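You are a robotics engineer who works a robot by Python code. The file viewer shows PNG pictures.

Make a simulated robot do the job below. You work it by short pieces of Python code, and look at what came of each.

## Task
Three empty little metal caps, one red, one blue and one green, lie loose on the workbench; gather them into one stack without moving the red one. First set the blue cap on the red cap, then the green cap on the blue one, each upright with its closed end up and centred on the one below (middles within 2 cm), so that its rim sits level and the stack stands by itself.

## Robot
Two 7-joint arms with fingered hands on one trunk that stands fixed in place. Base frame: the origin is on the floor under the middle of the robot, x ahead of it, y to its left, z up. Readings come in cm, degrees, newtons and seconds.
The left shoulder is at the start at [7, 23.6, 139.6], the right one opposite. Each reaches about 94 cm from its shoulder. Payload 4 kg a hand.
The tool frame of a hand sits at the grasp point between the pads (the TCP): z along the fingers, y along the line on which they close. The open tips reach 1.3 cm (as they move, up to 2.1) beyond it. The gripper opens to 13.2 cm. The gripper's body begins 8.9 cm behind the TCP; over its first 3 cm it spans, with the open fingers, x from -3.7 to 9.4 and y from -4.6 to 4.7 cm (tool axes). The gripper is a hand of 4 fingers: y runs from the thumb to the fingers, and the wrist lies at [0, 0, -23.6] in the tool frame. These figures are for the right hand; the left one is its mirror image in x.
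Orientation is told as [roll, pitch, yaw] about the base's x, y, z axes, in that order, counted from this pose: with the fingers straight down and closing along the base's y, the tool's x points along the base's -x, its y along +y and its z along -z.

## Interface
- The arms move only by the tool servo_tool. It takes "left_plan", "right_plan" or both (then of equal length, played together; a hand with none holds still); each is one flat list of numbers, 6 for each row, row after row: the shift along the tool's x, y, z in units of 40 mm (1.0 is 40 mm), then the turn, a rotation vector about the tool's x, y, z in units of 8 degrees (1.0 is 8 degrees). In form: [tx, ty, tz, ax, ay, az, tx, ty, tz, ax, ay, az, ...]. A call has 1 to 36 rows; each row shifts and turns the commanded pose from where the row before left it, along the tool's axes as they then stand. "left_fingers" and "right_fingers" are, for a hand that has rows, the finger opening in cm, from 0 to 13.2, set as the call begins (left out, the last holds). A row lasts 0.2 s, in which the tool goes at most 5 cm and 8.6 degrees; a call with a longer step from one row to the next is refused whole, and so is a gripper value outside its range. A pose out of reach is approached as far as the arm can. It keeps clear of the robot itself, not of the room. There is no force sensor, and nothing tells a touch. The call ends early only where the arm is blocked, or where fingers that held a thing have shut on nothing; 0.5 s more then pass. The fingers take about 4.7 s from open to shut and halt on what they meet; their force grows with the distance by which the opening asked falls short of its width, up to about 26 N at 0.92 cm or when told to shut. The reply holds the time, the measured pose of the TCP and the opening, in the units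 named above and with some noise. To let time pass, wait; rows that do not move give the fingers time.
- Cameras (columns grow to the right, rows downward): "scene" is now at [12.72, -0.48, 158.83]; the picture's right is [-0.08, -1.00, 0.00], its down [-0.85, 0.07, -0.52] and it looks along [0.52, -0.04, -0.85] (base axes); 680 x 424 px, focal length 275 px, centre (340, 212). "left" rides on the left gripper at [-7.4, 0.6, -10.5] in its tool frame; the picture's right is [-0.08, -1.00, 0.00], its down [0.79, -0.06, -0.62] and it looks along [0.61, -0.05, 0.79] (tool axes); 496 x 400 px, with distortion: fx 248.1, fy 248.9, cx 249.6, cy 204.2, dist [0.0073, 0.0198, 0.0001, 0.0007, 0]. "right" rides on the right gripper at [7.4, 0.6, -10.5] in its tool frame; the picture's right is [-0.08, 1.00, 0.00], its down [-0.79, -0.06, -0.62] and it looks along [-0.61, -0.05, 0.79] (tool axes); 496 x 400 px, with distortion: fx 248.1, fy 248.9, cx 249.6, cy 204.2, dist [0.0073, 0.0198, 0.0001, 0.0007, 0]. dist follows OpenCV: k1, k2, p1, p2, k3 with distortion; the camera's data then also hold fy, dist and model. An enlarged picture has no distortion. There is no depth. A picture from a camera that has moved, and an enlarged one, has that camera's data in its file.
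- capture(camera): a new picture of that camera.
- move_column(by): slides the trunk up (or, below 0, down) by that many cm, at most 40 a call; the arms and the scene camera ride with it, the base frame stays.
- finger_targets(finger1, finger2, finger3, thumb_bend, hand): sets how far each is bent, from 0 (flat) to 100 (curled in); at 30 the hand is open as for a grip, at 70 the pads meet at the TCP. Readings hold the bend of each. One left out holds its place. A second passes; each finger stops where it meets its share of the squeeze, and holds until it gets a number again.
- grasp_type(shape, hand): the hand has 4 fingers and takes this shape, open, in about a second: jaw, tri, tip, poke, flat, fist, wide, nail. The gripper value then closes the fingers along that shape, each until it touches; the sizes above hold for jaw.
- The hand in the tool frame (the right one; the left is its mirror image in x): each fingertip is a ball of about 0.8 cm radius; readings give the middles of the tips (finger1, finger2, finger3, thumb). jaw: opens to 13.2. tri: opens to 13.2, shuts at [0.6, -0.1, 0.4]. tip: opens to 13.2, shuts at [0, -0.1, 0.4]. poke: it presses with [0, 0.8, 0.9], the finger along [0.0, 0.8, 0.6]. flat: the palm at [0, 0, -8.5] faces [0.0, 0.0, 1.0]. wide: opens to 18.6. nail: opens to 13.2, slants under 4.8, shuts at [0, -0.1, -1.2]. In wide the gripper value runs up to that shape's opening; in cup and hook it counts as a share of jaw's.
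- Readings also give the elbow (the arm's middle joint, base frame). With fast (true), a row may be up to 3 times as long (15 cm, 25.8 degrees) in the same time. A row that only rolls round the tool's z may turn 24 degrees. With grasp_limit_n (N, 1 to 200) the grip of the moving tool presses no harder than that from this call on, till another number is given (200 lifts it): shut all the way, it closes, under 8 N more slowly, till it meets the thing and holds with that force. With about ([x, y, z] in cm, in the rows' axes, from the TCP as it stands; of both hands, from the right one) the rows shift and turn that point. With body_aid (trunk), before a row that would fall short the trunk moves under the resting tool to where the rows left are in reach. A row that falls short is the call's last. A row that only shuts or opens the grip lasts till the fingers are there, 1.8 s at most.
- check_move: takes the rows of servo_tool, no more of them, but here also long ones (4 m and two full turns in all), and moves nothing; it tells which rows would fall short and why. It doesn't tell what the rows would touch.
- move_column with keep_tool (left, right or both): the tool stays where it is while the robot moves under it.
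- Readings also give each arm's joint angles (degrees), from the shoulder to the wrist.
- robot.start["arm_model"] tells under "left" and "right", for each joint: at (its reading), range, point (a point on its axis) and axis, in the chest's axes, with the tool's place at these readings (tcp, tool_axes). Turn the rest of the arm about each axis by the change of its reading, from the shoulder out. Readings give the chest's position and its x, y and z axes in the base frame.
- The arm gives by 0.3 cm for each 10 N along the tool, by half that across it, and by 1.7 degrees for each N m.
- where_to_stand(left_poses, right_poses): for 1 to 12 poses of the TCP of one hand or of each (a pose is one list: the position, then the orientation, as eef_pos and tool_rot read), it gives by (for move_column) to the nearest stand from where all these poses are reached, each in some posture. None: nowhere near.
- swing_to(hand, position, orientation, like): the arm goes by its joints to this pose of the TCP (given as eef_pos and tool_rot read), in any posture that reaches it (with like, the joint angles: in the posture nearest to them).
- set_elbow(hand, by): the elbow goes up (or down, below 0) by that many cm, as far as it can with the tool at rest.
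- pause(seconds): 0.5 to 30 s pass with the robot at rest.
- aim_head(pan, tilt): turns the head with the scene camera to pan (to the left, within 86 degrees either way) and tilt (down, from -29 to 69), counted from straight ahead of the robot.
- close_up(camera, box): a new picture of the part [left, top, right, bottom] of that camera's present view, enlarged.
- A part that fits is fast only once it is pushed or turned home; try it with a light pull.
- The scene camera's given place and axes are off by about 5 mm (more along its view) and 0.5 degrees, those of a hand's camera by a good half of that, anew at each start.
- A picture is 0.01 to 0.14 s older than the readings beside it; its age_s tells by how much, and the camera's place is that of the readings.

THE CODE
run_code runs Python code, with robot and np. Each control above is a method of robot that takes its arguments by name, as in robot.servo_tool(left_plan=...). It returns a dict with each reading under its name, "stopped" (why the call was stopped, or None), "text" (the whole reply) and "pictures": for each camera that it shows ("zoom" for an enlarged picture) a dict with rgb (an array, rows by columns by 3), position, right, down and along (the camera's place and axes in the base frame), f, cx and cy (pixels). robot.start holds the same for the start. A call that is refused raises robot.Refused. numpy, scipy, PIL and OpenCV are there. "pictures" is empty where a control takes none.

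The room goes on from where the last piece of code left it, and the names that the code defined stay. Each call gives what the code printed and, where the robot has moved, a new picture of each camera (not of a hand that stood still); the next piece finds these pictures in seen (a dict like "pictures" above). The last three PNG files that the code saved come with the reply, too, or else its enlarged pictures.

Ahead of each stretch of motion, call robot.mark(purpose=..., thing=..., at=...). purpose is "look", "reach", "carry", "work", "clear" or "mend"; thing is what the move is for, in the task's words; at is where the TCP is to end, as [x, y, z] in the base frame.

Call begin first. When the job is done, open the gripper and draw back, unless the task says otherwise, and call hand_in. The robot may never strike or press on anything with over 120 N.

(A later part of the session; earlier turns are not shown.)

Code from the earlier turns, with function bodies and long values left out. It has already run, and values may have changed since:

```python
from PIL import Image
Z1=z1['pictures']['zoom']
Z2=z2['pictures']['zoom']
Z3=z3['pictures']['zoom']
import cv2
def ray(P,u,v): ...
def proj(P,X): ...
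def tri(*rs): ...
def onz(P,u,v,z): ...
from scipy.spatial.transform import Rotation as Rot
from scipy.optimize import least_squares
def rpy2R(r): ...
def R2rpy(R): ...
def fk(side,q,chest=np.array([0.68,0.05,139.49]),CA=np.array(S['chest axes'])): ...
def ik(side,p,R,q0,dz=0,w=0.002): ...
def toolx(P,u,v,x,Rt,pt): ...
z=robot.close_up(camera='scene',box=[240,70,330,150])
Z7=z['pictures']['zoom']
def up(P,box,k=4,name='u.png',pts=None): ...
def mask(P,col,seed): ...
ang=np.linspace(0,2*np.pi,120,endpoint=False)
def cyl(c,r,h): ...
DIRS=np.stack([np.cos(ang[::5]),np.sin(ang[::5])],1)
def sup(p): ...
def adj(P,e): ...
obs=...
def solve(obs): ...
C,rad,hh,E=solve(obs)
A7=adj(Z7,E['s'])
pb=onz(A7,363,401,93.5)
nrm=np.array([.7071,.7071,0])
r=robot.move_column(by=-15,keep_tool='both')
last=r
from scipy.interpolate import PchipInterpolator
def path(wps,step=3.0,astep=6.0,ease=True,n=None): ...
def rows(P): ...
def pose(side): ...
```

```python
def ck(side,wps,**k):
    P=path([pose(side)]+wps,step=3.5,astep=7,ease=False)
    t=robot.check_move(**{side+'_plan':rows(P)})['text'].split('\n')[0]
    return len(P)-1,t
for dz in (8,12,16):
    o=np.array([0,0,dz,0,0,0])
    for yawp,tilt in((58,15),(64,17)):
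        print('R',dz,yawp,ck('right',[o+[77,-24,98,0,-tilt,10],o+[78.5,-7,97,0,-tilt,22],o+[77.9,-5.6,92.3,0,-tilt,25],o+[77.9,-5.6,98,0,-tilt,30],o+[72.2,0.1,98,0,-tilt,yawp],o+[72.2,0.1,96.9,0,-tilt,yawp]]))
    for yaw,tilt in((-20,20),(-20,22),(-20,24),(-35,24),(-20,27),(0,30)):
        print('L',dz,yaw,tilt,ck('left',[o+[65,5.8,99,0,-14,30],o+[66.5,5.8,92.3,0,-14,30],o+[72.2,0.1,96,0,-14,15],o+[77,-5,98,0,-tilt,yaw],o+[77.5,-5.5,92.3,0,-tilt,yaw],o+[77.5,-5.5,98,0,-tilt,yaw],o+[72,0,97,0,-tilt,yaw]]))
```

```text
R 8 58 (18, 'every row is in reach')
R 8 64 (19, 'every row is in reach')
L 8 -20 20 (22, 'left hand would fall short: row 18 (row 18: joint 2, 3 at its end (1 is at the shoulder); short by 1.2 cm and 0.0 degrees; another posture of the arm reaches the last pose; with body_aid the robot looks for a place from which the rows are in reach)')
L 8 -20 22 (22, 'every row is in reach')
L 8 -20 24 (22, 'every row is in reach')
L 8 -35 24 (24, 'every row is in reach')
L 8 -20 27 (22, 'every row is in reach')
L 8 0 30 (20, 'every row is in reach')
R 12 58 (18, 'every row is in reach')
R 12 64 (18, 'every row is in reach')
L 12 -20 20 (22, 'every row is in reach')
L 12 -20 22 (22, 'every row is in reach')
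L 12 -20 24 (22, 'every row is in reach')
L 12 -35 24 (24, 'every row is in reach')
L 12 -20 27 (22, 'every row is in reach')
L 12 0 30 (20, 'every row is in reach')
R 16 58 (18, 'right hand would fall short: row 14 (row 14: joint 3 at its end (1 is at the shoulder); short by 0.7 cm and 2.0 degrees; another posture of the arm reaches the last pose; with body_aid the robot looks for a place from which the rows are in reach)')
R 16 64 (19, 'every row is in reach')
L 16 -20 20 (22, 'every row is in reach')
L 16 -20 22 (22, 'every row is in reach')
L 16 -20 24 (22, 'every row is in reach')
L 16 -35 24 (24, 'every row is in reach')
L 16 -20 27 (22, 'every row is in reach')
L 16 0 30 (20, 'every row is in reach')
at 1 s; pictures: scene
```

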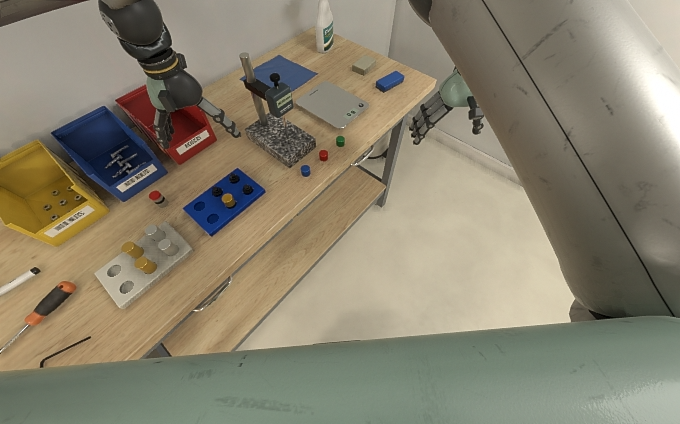

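```python
def rep(r,side='left'):
    print('t',r['time'],'stopped',r['stopped'],*[f"{k}={r[side+'_'+k]}" for k in('eef_pos','tool_rot','gripper_width','bend','fingertips','joint angles')],r['chest position'],sep='\n  ')
    for l in r['text'].split('\n'):
        if ': ' not in l or 'reach' in l or 'row' in l: print('!!',l)
robot.mark(purpose='reach',thing='blue cap',at=[66.3,5.7,92.3])
r=robot.move_column(by=-14,keep_tool='left');rep(r);last=r
cmd=pose('left')
def go(wps,fingers=None,step=3.0,astep=6.0,n=None,ease=True,extra=0,**k):
    global cmd,last
    P=path([cmd]+wps,step,astep,ease,n);pl=rows(P)+[0.]*6*extra
    t=robot.check_move(left_plan=pl)['text'].split('\n')[0]
    if 'every row' not in t: print('NOT MOVED',t);return
    if fingers is not None:k['left_fingers']=fingers
    last=robot.servo_tool(left_plan=pl,**k);cmd=P[-1];print('rows',len(P)-1,'cmd',cmd);rep(last)
if r['chest position'][2]<124:
    go([[63.2,13,102.5,0,-8,20],[65.4,5.3,97.5,0,-12,28]],fingers=4.8,step=2.6)
```

```text
t
  3.9
  stopped
  None
  eef_pos=[61.58, 26.92, 111.82]
  tool_rot=[-0.1, 0.1, 0.1]
  gripper_width=13.17
  bend=[30.0, 30.0, 30.0, 30.0]
  fingertips=[[-2.34, 7.32, 0.51], [-0.03, 7.45, 0.51], [2.33, 7.41, 0.62], [-0.03, -7.66, 0.45]]
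  joint angles=[129.7, 25.4, -128.5, 72.5, -83.9, 39.0, -142.9]
  [0.49, 0.12, 122.79]
rows 13 cmd [ 65.4   5.3  97.5   0.  -12.   28. ]
t
  6.9
  stopped
  None
  eef_pos=[65.48, 5.18, 97.23]
  tool_rot=[0.3, -12.0, 27.8]
  gripper_width=4.83
  bend=[56.0, 56.0, 56.0, 55.0]
  fingertips=[[-2.34, 3.09, 0.51], [0.02, 3.18, 0.49], [2.26, 3.16, 0.47], [0.02, -3.41, 0.29]]
  joint angles=[112.3, 2.5, -121.1, 71.0, -69.9, 18.5, -84.6]
  [0.53, -0.12, 122.85]
at 7 s; pictures: scene, right, left
```

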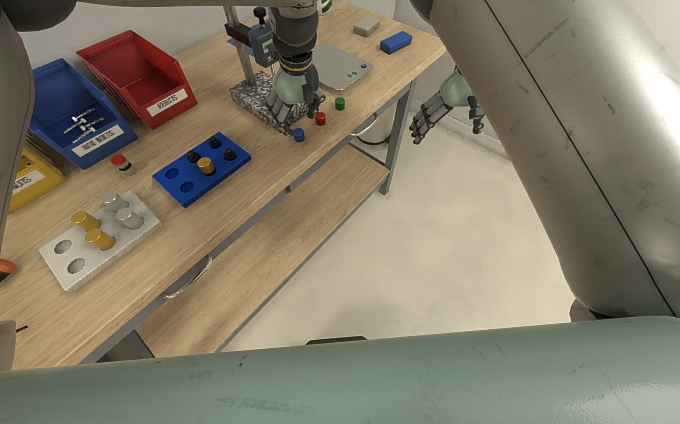

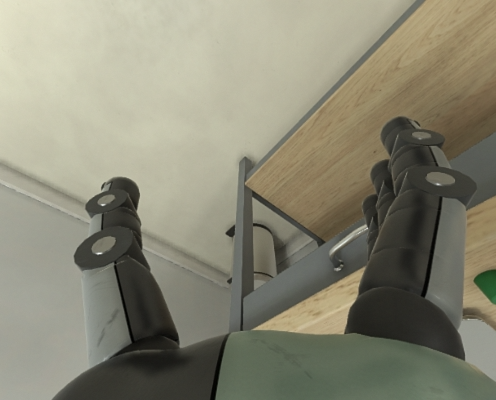

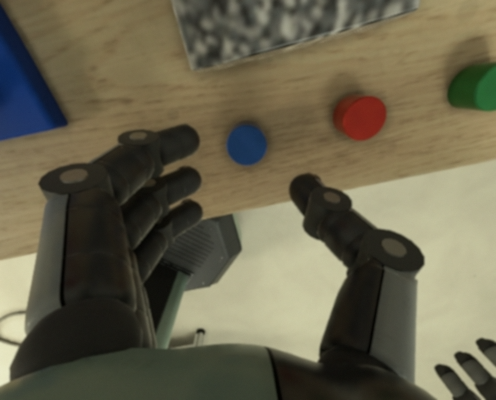

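```python
def zoom(cam,box): return robot.close_up(camera=cam,box=[int(b) for b in box])['pictures']['zoom']
L1=seen['left'];S1=seen['scene'];R1=seen['right']
Lb=zoom('left',[197,105,297,185]);Lr=zoom('left',[310,77,410,157]);Lf=zoom('left',[150,100,350,260])
Sz=zoom('scene',[262,82,362,152])
for cam,P,col in(('l',Lb,'b'),('l',Lr,'r'),('s',Sz,'b'),('s',Sz,'g')):
    obs.append((cam,P,col,mask(P,col,proj(adj(P,E[cam]),C[col]-[0,0,.7])[0])))
C,rad,hh,E=solve(obs);print(C,rad,hh,E)
Rt=rpy2R(last['left_tool_rot']);pt=np.array(last['left_eef_pos'])
tips=np.array(last['left_fingertips'])@Rt.T+pt;print(tips)
def ball(P,c,r=.8):
    d=c-P['position'];d/=np.linalg.norm(d);a=np.cross(d,[0,0,1.]);a/=np.linalg.norm(a);b=np.cross(d,a)
    return proj(P,c+r*(np.outer(np.cos(ang[::4]),a)+np.outer(np.sin(ang[::4]),b)))
A=adj(Lf,E['l']);up(Lf,(0,0,496,396),2,'u1.png',np.concatenate([ball(A,t) for t in tips]+[proj(A,cyl(C['b'],rad,hh))[::3]]))
A=adj(Sz,E['s']);up(Sz,(0,0,680,424),2,'u2.png',np.concatenate([ball(A,t) for t in tips]+[proj(A,cyl(C[k],rad,hh))[::5] for k in'brg']))
A=adj(Lr,E['l']);up(Lr,(0,0,496,396),2,'u3.png',proj(A,cyl(C['r'],rad,hh))[::2])
print([toolx(L1,u,v,-3.3,Rt,pt) for u,v in[(74,176),(138,136)]],[toolx(L1,u,v,-1.1,Rt,pt) for u,v in[(393,246),(331,198)]])
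print(Lb['position'],Lr['position'],Lf['position'],L1['position'])
```

```text
sd [0.15 0.14 0.15 0.14 0.18 0.15 0.2  0.01 0.03] cost 201.11852244817078
{'b': array([66.7 ,  5.65, 91.74]), 'r': array([72.43, -0.04, 91.74]), 'g': array([78.08, -5.7 , 91.74])} 1.3644000309765902 2.3381666305966853 {'s': array([-0.11,  0.58,  1.35, -0.17, -0.18, -0.24]), 'l': array([ 0.32, -0.02, -0.14,  0.84, -0.32,  0.12]), 'r': array([-0.06,  0.05, -0.03, -0.01, -0.01,  0.03])}
[[66.15  9.03 97.23]
 [64.07  8.03 96.76]
 [62.13  6.99 96.32]
 [67.11  2.19 96.92]]
[array([-3.3 ,  5.08, -4.54]), array([-3.3 ,  4.35, -1.6 ])] [array([-1.1 , -5.19, -4.43]), array([-1.1 , -3.66, -1.71])]
[ 69.72   7.89 109.09] [ 69.72   7.89 109.09] [ 69.72   7.89 109.09] [ 69.72   7.89 109.09]
at 7 s; pictures: u1.png, u2.png, u3.png
```

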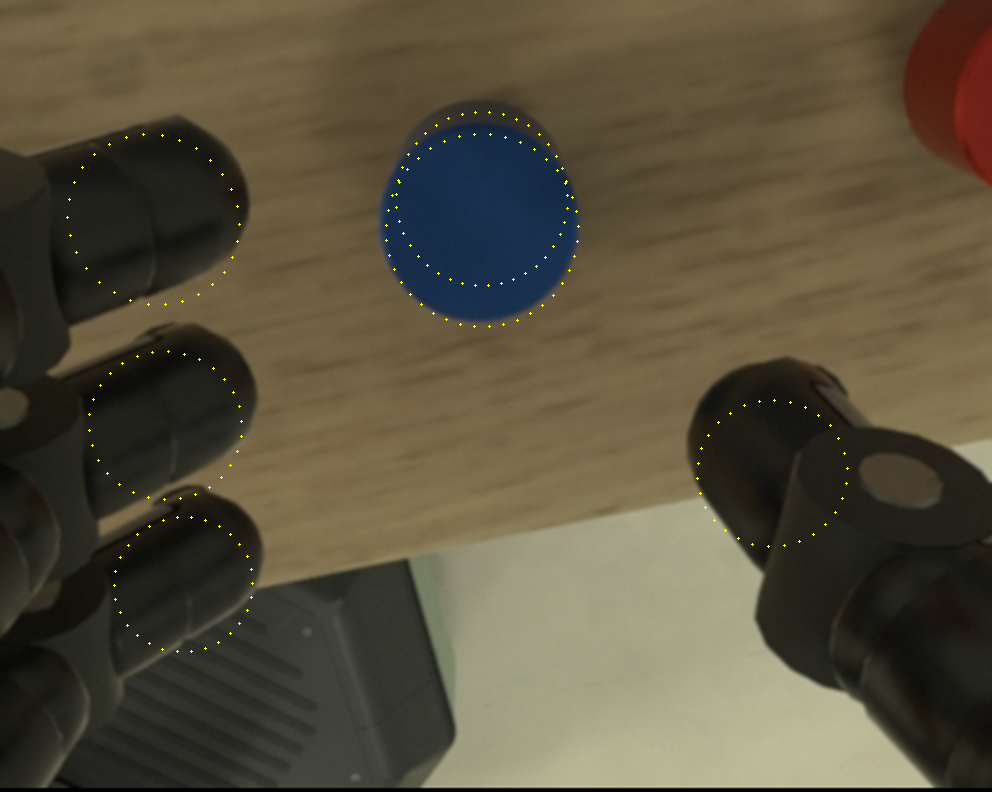

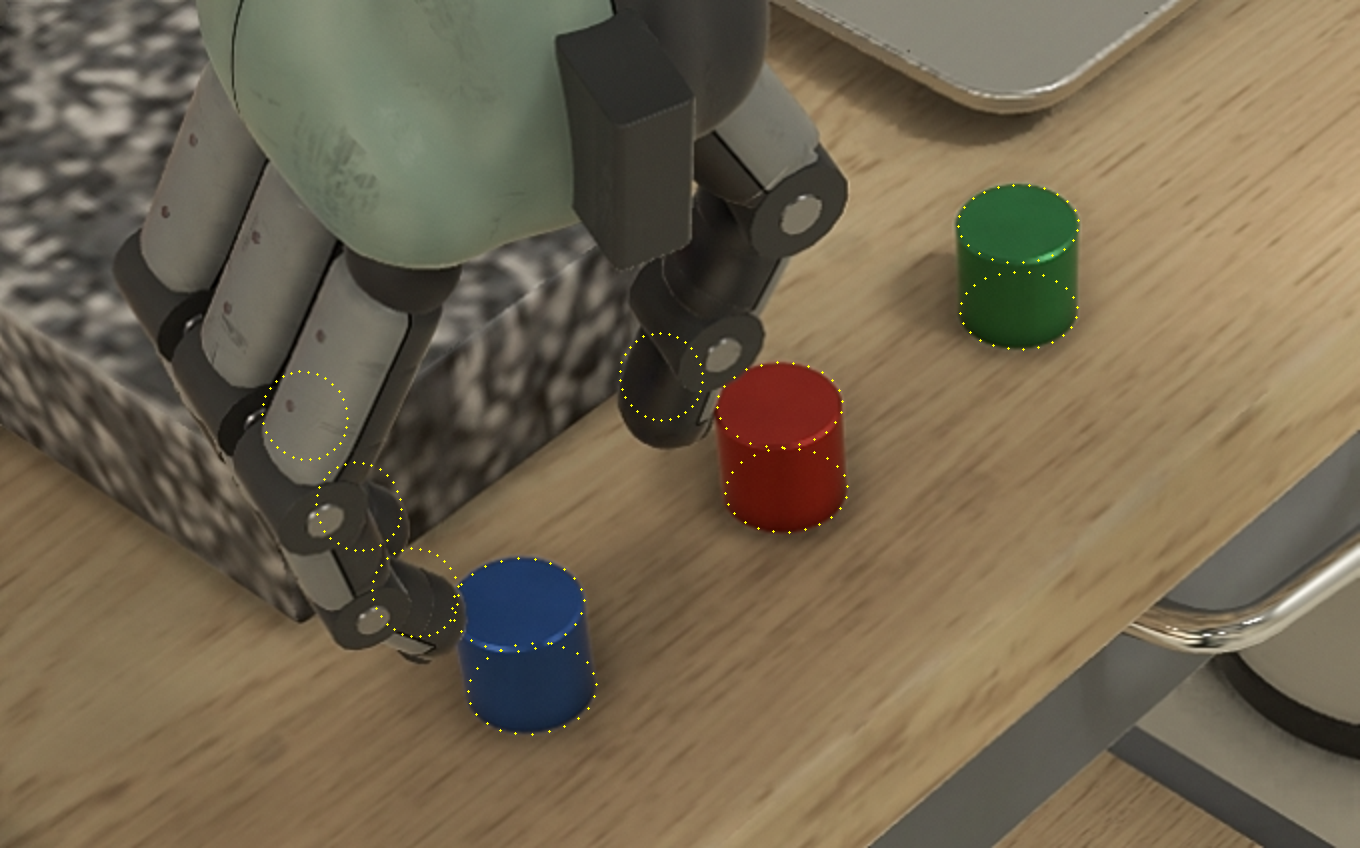

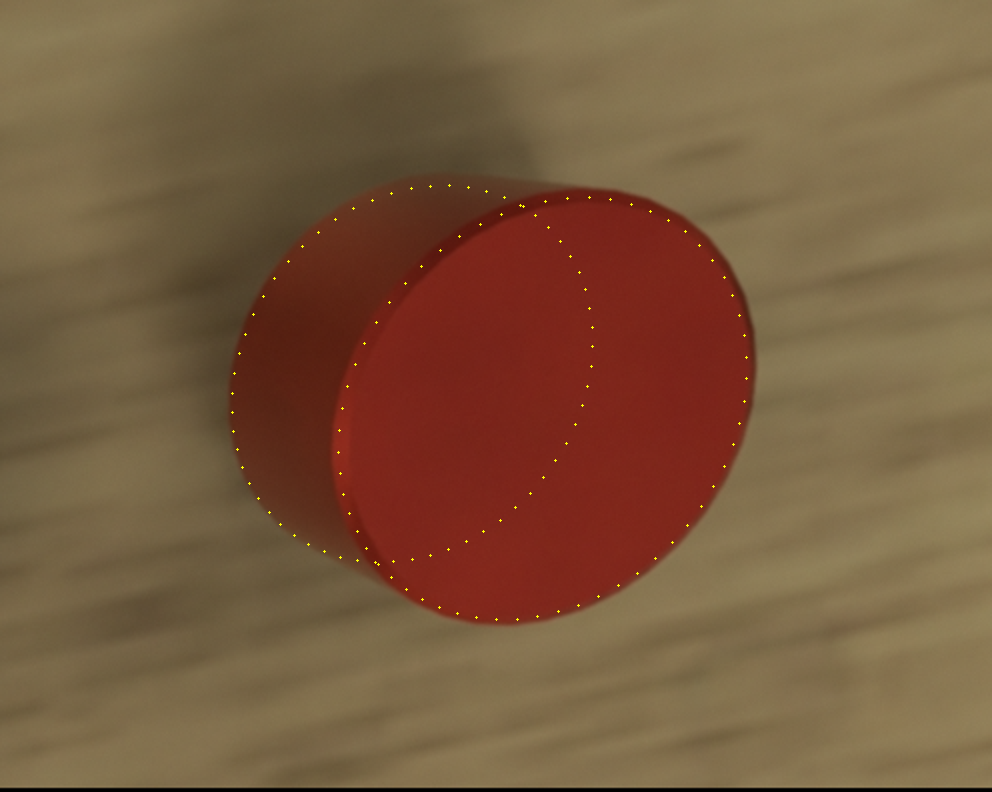

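```python
from scipy.ndimage import map_coordinates,gaussian_filter
from scipy.spatial import ConvexHull
def cyl(c,r,h,ch=0.07,R=None):
    u=np.stack([np.cos(ang),np.sin(ang),0*ang],1)
    p=np.r_[u*(r-ch),u*r-[0,0,ch],u*r-[0,0,h]]
    if R is not None:p=p@R.T
    return p+c
def hull(p):
    H=ConvexHull(p);return p[H.vertices],H.equations
def sdist(p,pts):
    eq=ConvexHull(p).equations;return (pts@eq[:,:2].T+eq[:,2]).max(1)
def edges(P,p,w=10,n=60):
    v,eq=hull(p);v=np.r_[v,v[:1]];s=np.r_[0,np.cumsum(np.linalg.norm(np.diff(v,axis=0),axis=1))]
    t=np.linspace(0,s[-1],n,endpoint=False);q=np.stack([np.interp(t,s,v[:,0]),np.interp(t,s,v[:,1])],1)
    N=eq[(q@eq[:,:2].T+eq[:,2]).argmax(1),:2]
    im=np.log(gaussian_filter(P['rgb'].astype(float),(1,1,0))+15);out=[]
    ks=np.arange(-w,w+.01,.25)
    for a,nn in zip(q,N):
        xy=a+np.outer(ks,nn)-0.5
        if xy.min()<0 or xy[:,0].max()>im.shape[1]-1 or xy[:,1].max()>im.shape[0]-1: continue
        pr=np.stack([map_coordinates(im[...,c],[xy[:,1],xy[:,0]],order=1) for c in range(3)],1)
        g=np.linalg.norm(gaussian_filter(pr,(3,0),order=(1,0)),axis=1)
        pk=[i for i in range(1,len(g)-1) if g[i]>=g[i-1] and g[i]>g[i+1] and g[i]>0.45*g.max()]
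        if pk: out.append(a+ks[pk[-1]]*nn)
    return np.array(out)
def getedge(P,c0,w=10):
    c=np.array(c0,float)
    for ww in (w,w*0.7,4):
        e=edges(P,proj(P,cyl(c,1.39,2.38)),ww)
        s=least_squares(lambda x:sdist(proj(P,cyl(x,1.39,2.38)),e),c,loss='cauchy',f_scale=1.5);c=s.x
    d=sdist(proj(P,cyl(c,1.39,2.38)),e);k=abs(d)<1.6
    print('  single',c,k.sum(),round(d[k].std(),2));return e[k]
def start(P,cam,X):
    uv=proj(adj(P,E[cam]),X)[0];o,d=ray(P,*uv);return o+d*np.linalg.norm(X-adj(P,E[cam])['position'])
O=[(cam,P,col,getedge(P,start(P,cam,C[col]),10 if cam!='s' else 4),g) for cam,P,col,g in[('s',Z1,'b',0),('s',Z1,'r',0),('s',Z1,'g',0),('l',Z2,'b',1),('r',Z3,'r',2),('l',Lb,'b',3),('l',Lr,'r',3),('s',Sz,'b',4),('s',Sz,'r',4),('s',Sz,'g',4)]]
def solve2(O):
    ng=max(o[4] for o in O)+1
    def un(x): return dict(b=np.r_[x[0:2],x[6]],r=np.r_[x[2:4],x[6]],g=np.r_[x[4:6],x[6]]),x[7],x[8],dict(s=x[9:15],l=x[15:21],r=x[21:27])
    def f(x):
        C,r,h,E=un(x);G=x[27:].reshape(-1,6)
        res=[E['s']/[.4,.4,.7,.4,.4,.4],E['l']/[.2,.2,.35,.22,.22,.22],E['r']/[.2,.2,.35,.22,.22,.22],(G/[.04,.04,.04,.05,.05,.05]).ravel()]
        for cam,P,col,e,g in O: res.append(sdist(proj(adj(P,E[cam]+G[g]),cyl(C[col],r,h)),e)/1.8)
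        return np.concatenate(res)
    s=least_squares(f,np.r_[66.6,5.7,72.3,0,78,-5.6,91.8,1.39,2.38,np.zeros(18+6*ng)])
    print('sd',np.sqrt(np.diag(np.linalg.inv(s.jac.T@s.jac)))[:9],'cost',s.cost)
    return un(s.x)
C,rad,hh,E=solve2(O);print(C,rad,hh,E)
A=adj(Lf,E['l']);up(Lf,(0,0,496,396),2,'u1.png',np.concatenate([ball(A,t) for t in tips]+[proj(A,cyl(C['b'],rad,hh))[120::3]]))
A=adj(Sz,E['s']);up(Sz,(0,0,680,424),2,'u2.png',np.concatenate([ball(A,t) for t in tips]+[proj(A,cyl(C[k],rad,hh))[120::5] for k in'brg']))
```

```text
single [67.66  5.32 92.26] 60 0.38
  single [73.56 -0.48 92.1 ] 60 0.46
  single [79.05 -6.27 92.38] 60 0.23
  single [66.26  5.77 91.74] 59 0.32
  single [72.6   0.33 91.43] 60 0.28
  single [66.4   5.77 91.96] 57 0.25
  single [72.04  0.06 91.93] 59 0.31
  single [67.67  5.37 92.5 ] 56 0.44
  single [73.53 -0.45 92.43] 57 0.45
  single [78.98 -6.23 92.7 ] 60 0.31
sd [0.14 0.13 0.14 0.13 0.15 0.13 0.22 0.01 0.02] cost 22.5004907398741
{'b': array([66.55,  5.92, 92.16]), 'r': array([72.16,  0.23, 92.16]), 'g': array([77.81, -5.45, 92.16])} 1.3813629272064942 2.343621600863077 {'s': array([ 0.05,  0.15,  0.55, -0.52, -0.45, -0.17]), 'l': array([-0.09, -0.12, -0.21, -0.  ,  0.19,  0.09]), 'r': array([ 0.07,  0.05, -0.43, -0.01,  0.15,  0.05])}
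at 7 s; pictures: u1.png, u2.png
```

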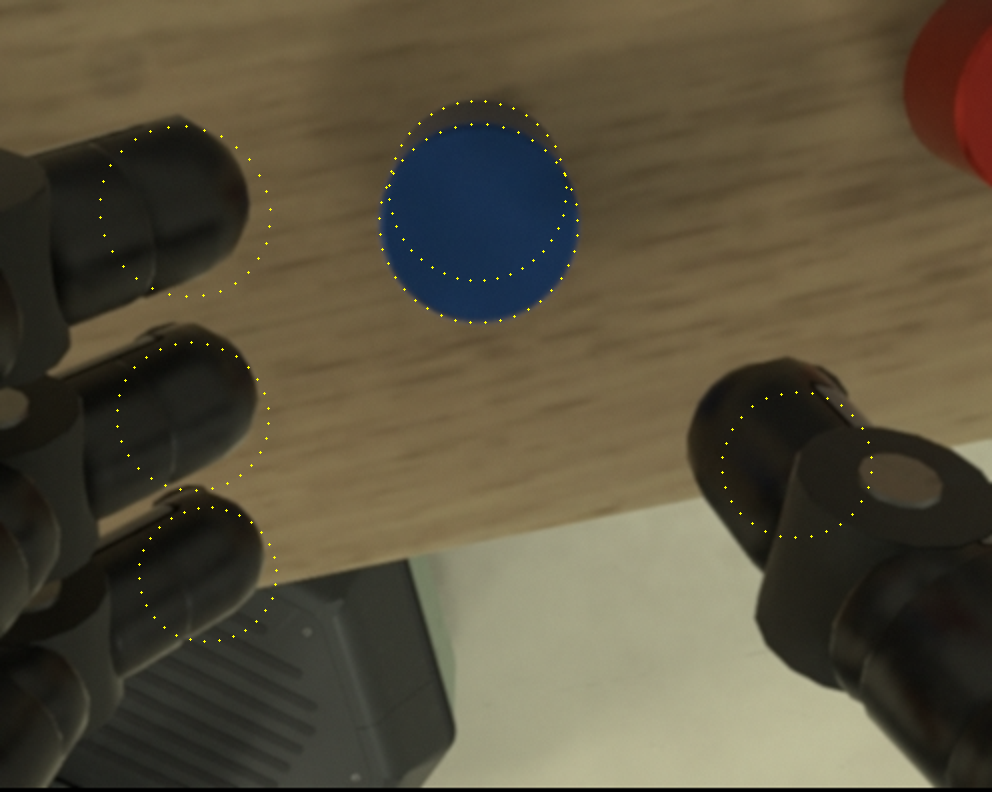

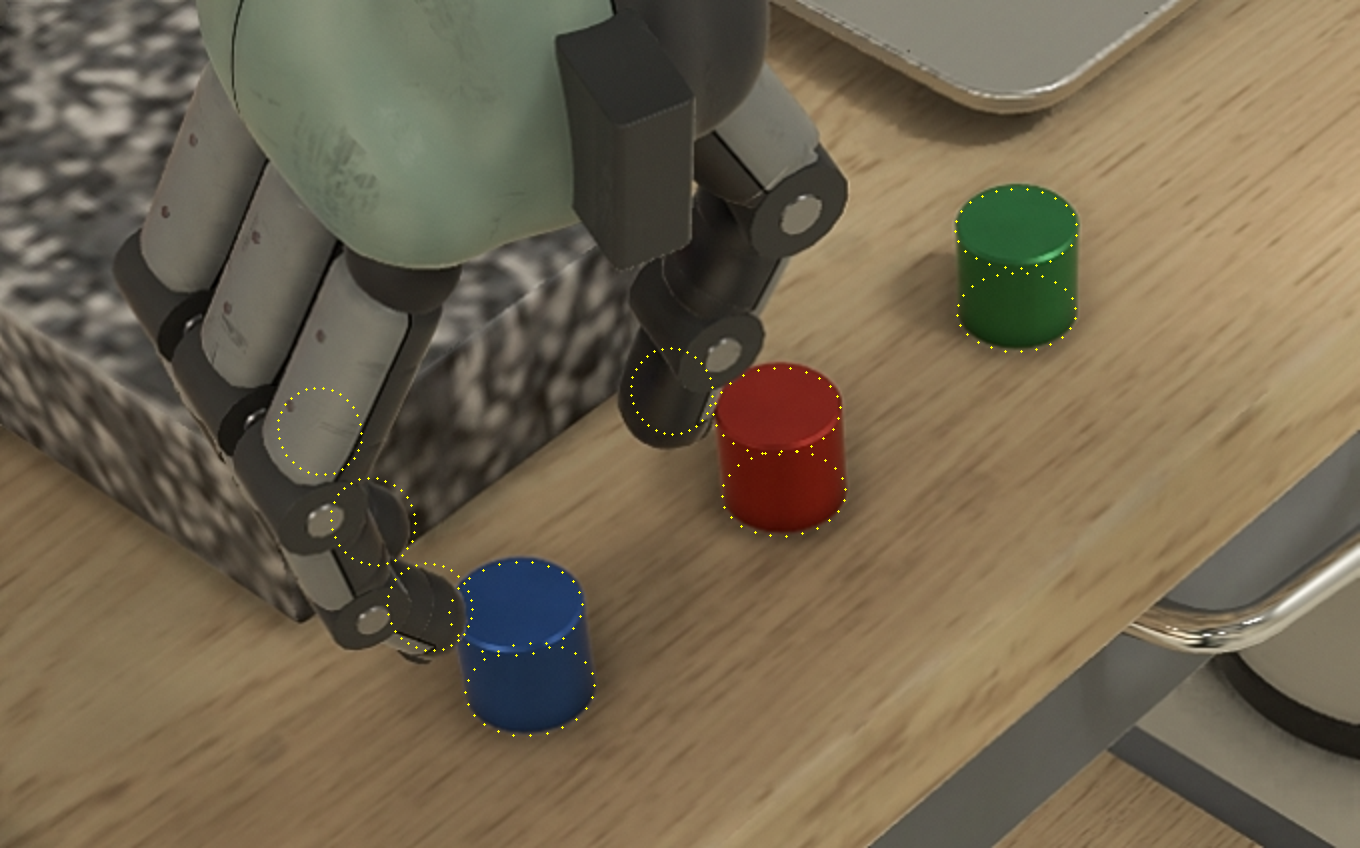

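```python
PT=[('l',Lf,tips[i],np.array(uv)/2,3,4.) for i,uv in enumerate([(166,203),(182,402),(195,561),(775,446)])]+[('s',Sz,tips[3],np.array([669,398])/2,4,2.5),('s',Sz,tips[2],np.array([425,612])/2,4,3.)]
def solve2(O):
    ng=max(o[4] for o in O)+1
    def un(x): return dict(b=np.r_[x[0:2],x[6]],r=np.r_[x[2:4],x[6]],g=np.r_[x[4:6],x[6]]),x[7],x[8],dict(s=x[9:15],l=x[15:21],r=x[21:27])
    def f(x):
        C,r,h,E=un(x);G=x[27:].reshape(-1,6)
        res=[E['s']/[.4,.4,.7,.4,.4,.4],E['l']/[.2,.2,.35,.22,.22,.22],E['r']/[.2,.2,.35,.22,.22,.22],(G/[.04,.04,.04,.05,.05,.05]).ravel()]
        for cam,P,col,e,g in O: res.append(sdist(proj(adj(P,E[cam]+G[g]),cyl(C[col],r,h)),e)/1.8)
        for cam,P,X,uv,g,sg in PT: res.append((proj(adj(P,E[cam]+G[g]),X)[0]-uv)/sg)
        return np.concatenate(res)
    s=least_squares(f,np.r_[66.6,5.7,72.3,0,78,-5.6,91.8,1.39,2.38,np.zeros(18+6*ng)])
    print('sd',np.sqrt(np.diag(np.linalg.inv(s.jac.T@s.jac)))[:9],'cost',s.cost)
    return un(s.x)
C,rad,hh,E=solve2(O);print(C,rad,hh,E)
ori=[0,-12,28];Rg=rpy2R(ori)
tg=C['b']-[0,0,hh-1.62]-Rg@[0,-0.04,0.48];print(tg)
assert np.linalg.norm(tg-[66.45,5.7,91.95])<0.5
cmd=pose('left')
robot.mark(purpose='reach',thing='blue cap',at=[float(x) for x in tg])
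go([list(tg+[-0.25,-0.12,2.4])+ori,list(tg)+ori],step=1.2)
```

```text
sd [0.04 0.04 0.05 0.04 0.08 0.06 0.08 0.01 0.02] cost 24.9616819949801
{'b': array([66.59,  5.74, 92.36]), 'r': array([72.21,  0.06, 92.36]), 'g': array([77.85, -5.61, 92.36])} 1.3796861922370711 2.3392023004097817 {'s': array([ 0.1 ,  0.03,  0.54, -0.48, -0.38, -0.18]), 'l': array([ 0.07,  0.01, -0.34,  0.02,  0.25,  0.06]), 'r': array([-0.  ,  0.14, -0.5 , -0.06,  0.12,  0.1 ])}
[66.49  5.73 92.11]
rows 6 cmd [ 66.49   5.73  92.11   0.   -12.    28.  ]
t
  9.3
  stopped
  None
  eef_pos=[66.27, 5.8, 92.2]
  tool_rot=[-0.2, -12.4, 27.8]
  gripper_width=4.83
  bend=[56.0, 56.0, 56.0, 55.0]
  fingertips=[[-2.34, 3.09, 0.51], [0.02, 3.18, 0.49], [2.26, 3.16, 0.47], [0.02, -3.41, 0.29]]
  joint angles=[107.3, 2.4, -123.2, 69.0, -66.3, 15.0, -84.9]
  [0.52, -0.07, 122.85]
at 9 s; pictures: scene, left
```

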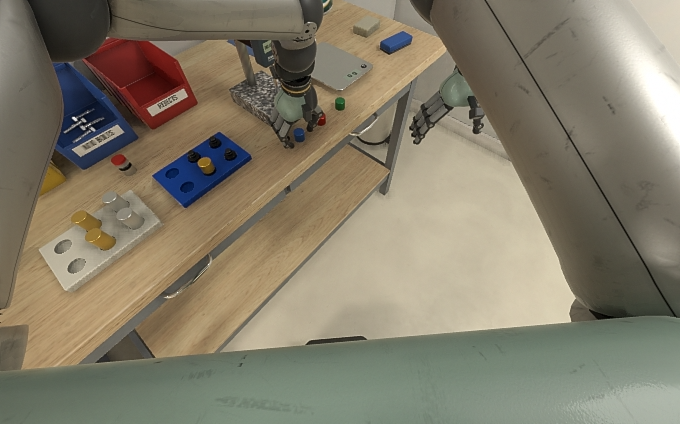

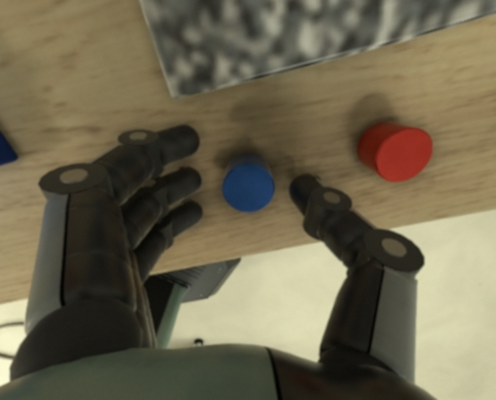

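```python
def zoomat(cam,X,w=100,P=None):
    P=P or seen[cam];u,v=proj(adj(P,E[cam[0]]),X)[0];H,W=P['rgb'].shape[:2];h=w*H/W
    l=int(np.clip(u-w/2,0,W-w));t=int(np.clip(v-h/2,0,H-h));return zoom(cam,[l,t,l+w,t+h])
Lb2=zoomat('left',C['b']-[0,0,1]);Lr2=zoomat('left',C['r']-[0,0,1],110);Sz2=zoom('scene',[262,82,362,152])
for cam,P,col,g in[('l',Lb2,'b',5),('l',Lr2,'r',5)]: O.append((cam,P,col,getedge(P,start(P,cam,C[col]),12),g))
C,rad,hh,E=solve2(O);print(C,rad,hh,E)
def tool():return rpy2R(last['left_tool_rot']),np.array(last['left_eef_pos'])
Rt,pt=tool();tips=np.array(last['left_fingertips'])@Rt.T+pt;print(tips)
print('blue pinch pt in tool',Rt.T@(C['b']-[0,0,.7]-pt))
A=adj(Sz2,E['s']);up(Sz2,(0,0,680,424),2,'u2.png',np.concatenate([ball(A,t) for t in tips]+[proj(A,cyl(C[k],rad,hh))[120::5] for k in'brg']))
A=adj(Lb2,E['l']);up(Lb2,(0,0,496,396),1,'u1.png',proj(A,cyl(C['b'],rad,hh))[120::3])
```

```text
single [66.38  5.85 91.81] 54 0.55
  single [72.02  0.14 91.79] 60 0.47
sd [0.04 0.04 0.05 0.04 0.07 0.06 0.08 0.   0.01] cost 34.09886994013434
{'b': array([66.59,  5.75, 92.33]), 'r': array([72.21,  0.07, 92.33]), 'g': array([77.87, -5.6 , 92.33])} 1.385090138966651 2.3367673217023324 {'s': array([ 0.18,  0.02,  0.44, -0.51, -0.42, -0.25]), 'l': array([ 0.13,  0.06, -0.4 ,  0.02,  0.14, -0.04]), 'r': array([-0.04,  0.13, -0.55, -0.06,  0.1 ,  0.09])}
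[[66.95  9.65 92.19]
 [64.87  8.65 91.71]
 [62.94  7.61 91.24]
 [67.9   2.8  91.92]]
blue pinch pt in tool [-0.13 -0.19  0.61]
at 9 s; pictures: u2.png, u1.png
```

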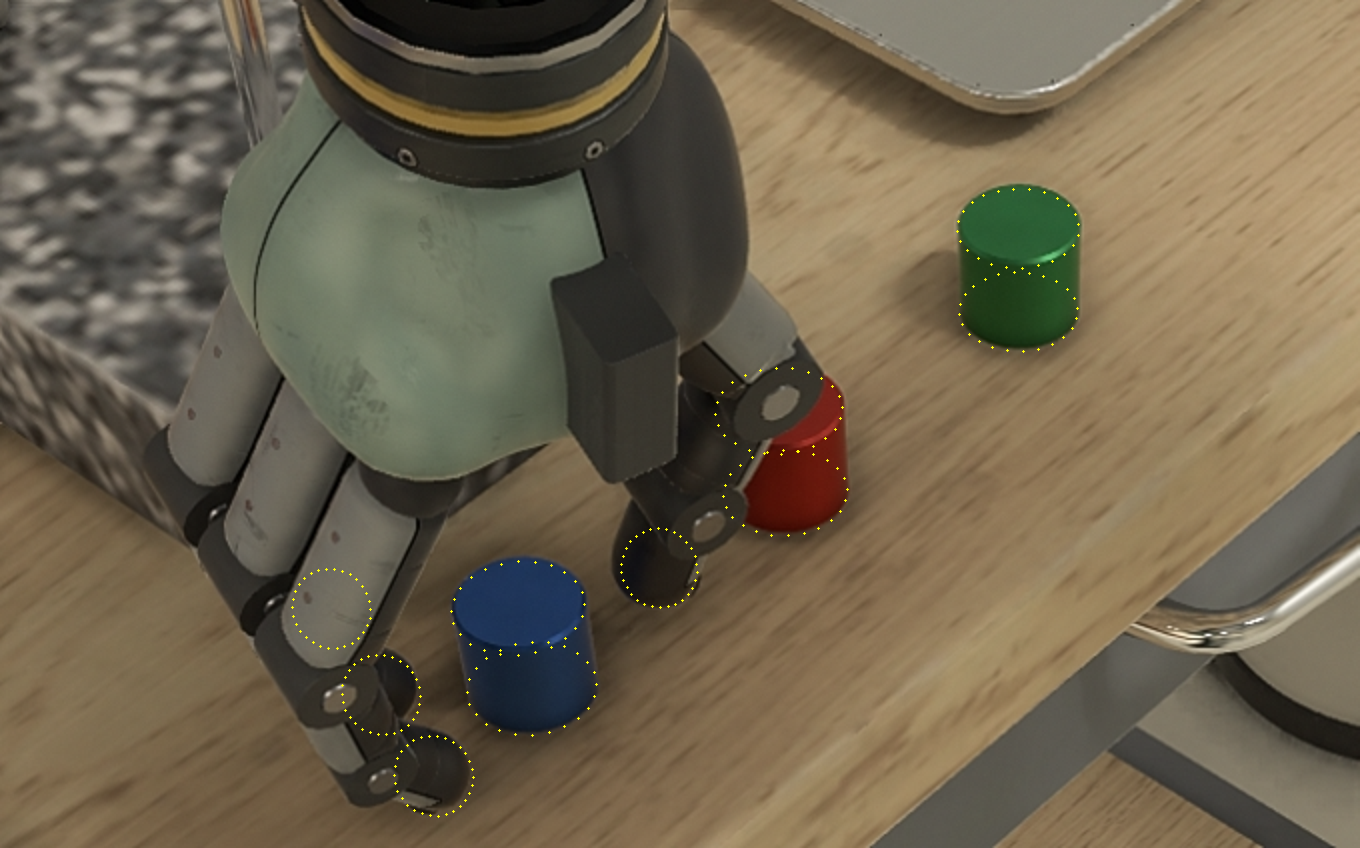

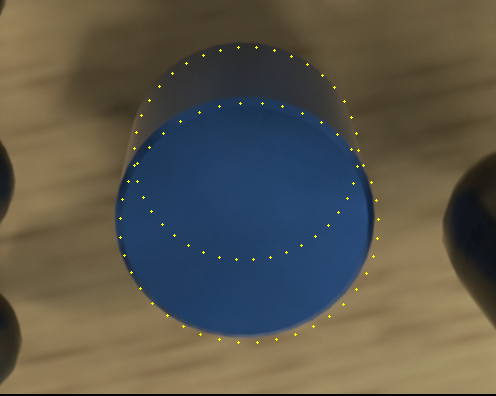

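```python
go([list(cmd[:3]+[0.2,-0.06,-0.15])+ori],fingers=2.1,n=1,extra=5,grasp_limit_n=8)
Lb3=zoomat('left',C['b']-[0,0,1],130);Sz3=zoom('scene',[262,82,362,152])
Image.fromarray(Lb3['rgb']).save('u1.png');Image.fromarray(Sz3['rgb']).save('u2.png')
```

```text
rows 1 cmd [ 66.69   5.67  91.96   0.   -12.    28.  ]
t
  10.9
  stopped
  None
  eef_pos=[66.49, 5.76, 92.16]
  tool_rot=[-0.2, -12.4, 27.8]
  gripper_width=2.51
  bend=[65.0, 62.0, 65.0, 63.0]
  fingertips=[[-2.35, 1.74, 0.37], [0.0, 2.15, 0.49], [2.31, 1.76, 0.45], [-0.01, -1.96, 0.25]]
  joint angles=[107.0, 2.0, -123.4, 68.2, -66.1, 15.2, -85.2]
  [0.53, -0.08, 122.85]
at 11 s; pictures: scene, left, u1.png, u2.png
```

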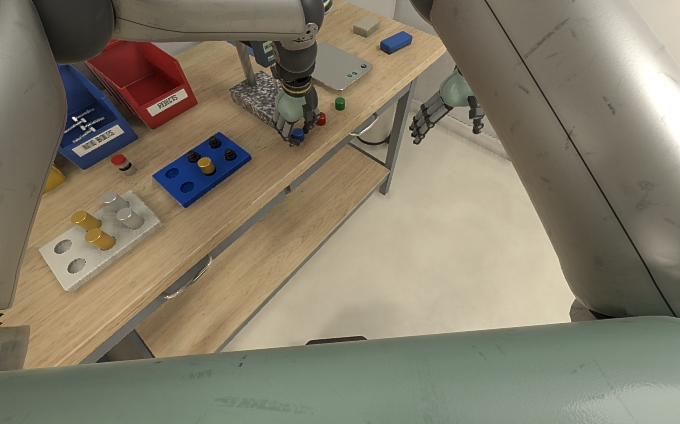

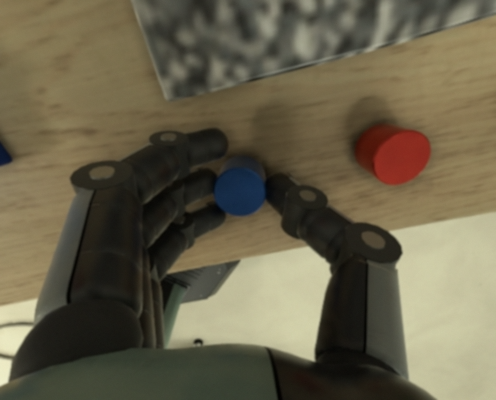

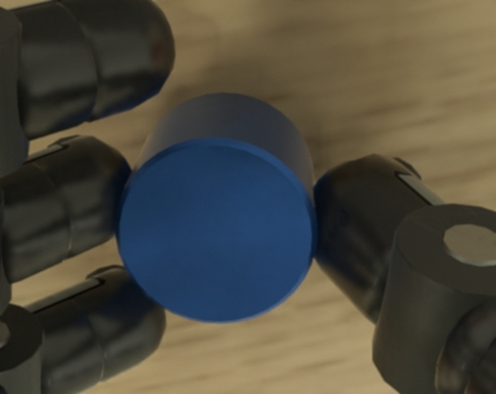

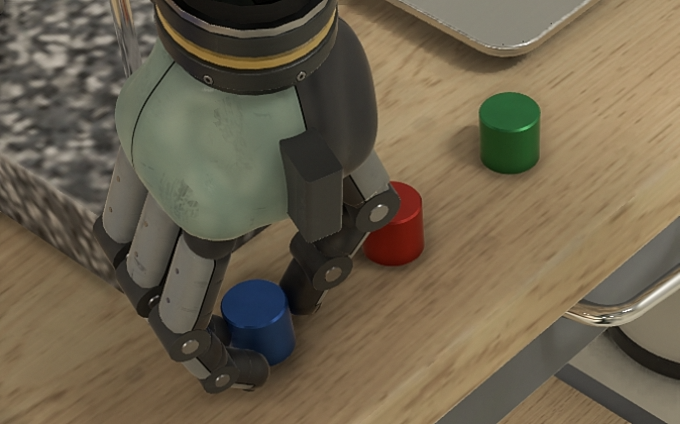

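```python
def fitpose(P,cam,c0,w=12,name=None,excl=None):
    A=adj(P,E[cam]);x=np.r_[c0,0,0.]
    mod=lambda x:proj(A,cyl(x[:3],rad,hh,R=Rot.from_rotvec(np.radians([x[3],x[4],0])).as_matrix()))
    for ww in(w,w*.7,5,4):
        e=edges(A,mod(x),ww,90)
        if excl is not None:e=e[~excl(e)]
        x=least_squares(lambda x:np.r_[sdist(mod(x),e),x[3:]/4,(x[:3]-c0)/.3],x,loss='cauchy',f_scale=1.).x
    d=sdist(mod(x),e);print('fit',x,(abs(d)<1.5).sum(),'of',len(e))
    if name: up(P,(0,0,P['rgb'].shape[1],P['rgb'].shape[0]),2,name,mod(x)[120::3])
    return x
Rt,pt=tool()
xb=fitpose(Lb3,'l',C['b']+Rt@[0,0.25,0],name='u1.png')
cap_t=Rt.T@(xb[:3]-pt);print('top in tool',cap_t)
ori2=[0,-12,14];Rp=rpy2R([-0.2,-12.4,13.8])
off=cmd[:3]-pt
tp=C['r']+[0,0,hh]-Rp@cap_t;print(tp,off)
robot.mark(purpose='carry',thing='blue cap',at=[float(x) for x in tp])
p0=cmd[:3].copy();p1=tp+off
go([list(p0+[0.1,-0.1,2.2])+ori,list((p0+p1)[:2]/2)+[p1[2]+1.7,0,-12,21],list(p1+[0,0,0.8])+ori2],step=1.5,astep=4)
```

```text
fit [66.54  6.02 92.54 -3.49 -0.27] 81 of 90
top in tool [-0.24  0.21 -0.33]
[72.1  -0.17 94.29] [ 0.2  -0.09 -0.2 ]
rows 9 cmd [ 72.3   -0.26  94.89   0.   -12.    14.  ]
t
  13.1
  stopped
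  stopped in row 9 (left hand): the held thing left the tool; the commanded pose is now the measured one
  eef_pos=[72.12, -0.29, 95.09]
  tool_rot=[-0.3, -12.0, 14.2]
  gripper_width=2.09
  bend=[64.0, 64.0, 64.0, 64.0]
  fingertips=[[-2.3, 1.83, 0.53], [-0.03, 1.81, 0.49], [2.28, 1.84, 0.49], [0.07, -1.99, 0.22]]
  joint angles=[103.9, -14.0, -131.3, 38.1, -65.3, 31.7, -107.8]
  [0.57, -0.12, 122.75]
!! stopped in row 9 (left hand): the held thing left the tool; the commanded pose is now the measured one
at 13 s; pictures: scene, left, u1.png
```

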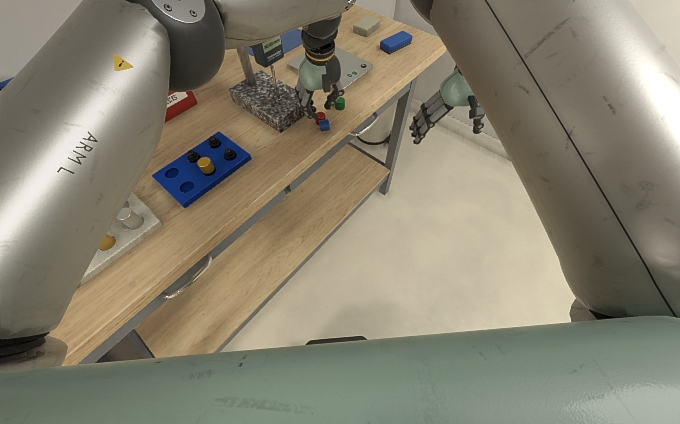

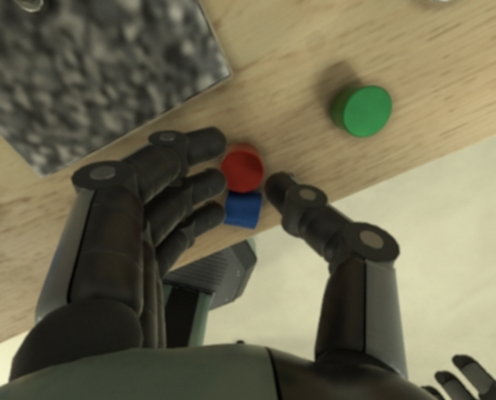

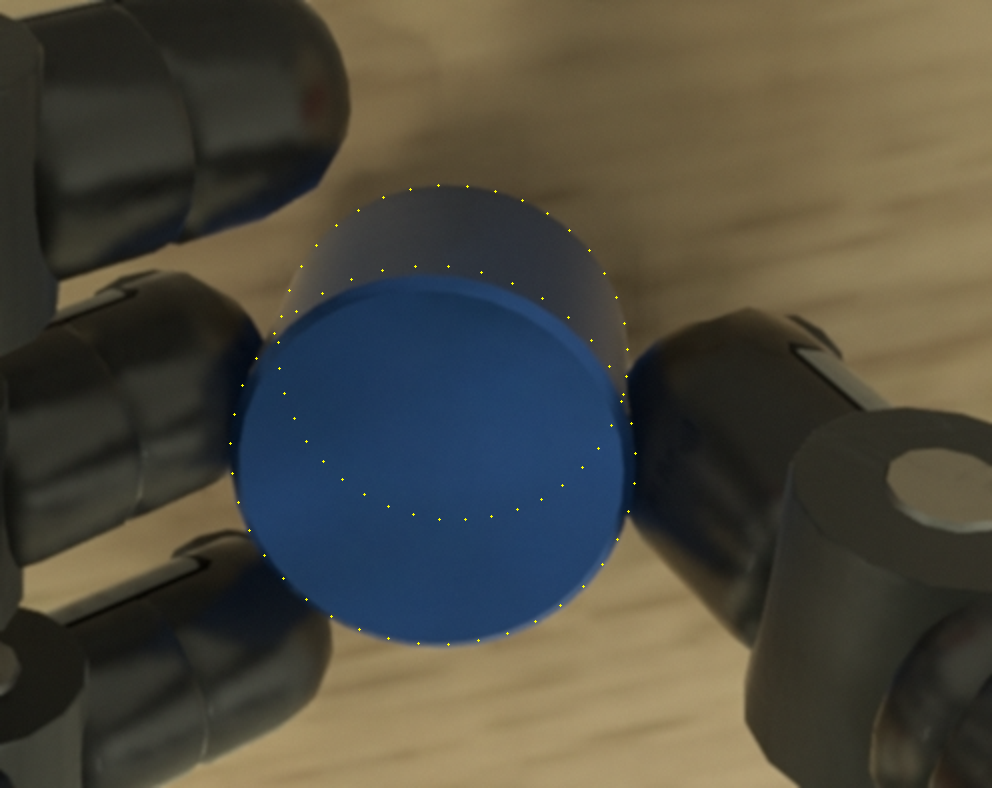

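```python
L4=robot.capture(camera='left')['pictures']['left']
La=zoom('left',[183,135,303,232]);Sa=zoom('scene',[285,90,365,145])
Image.fromarray(L4['rgb']).save('u0.png');up(La,(0,0,496,400),2,'u1.png');up(Sa,(0,0,680,424),2,'u2.png')
```

```text
at 13 s; pictures: u0.png, u1.png, u2.png
```

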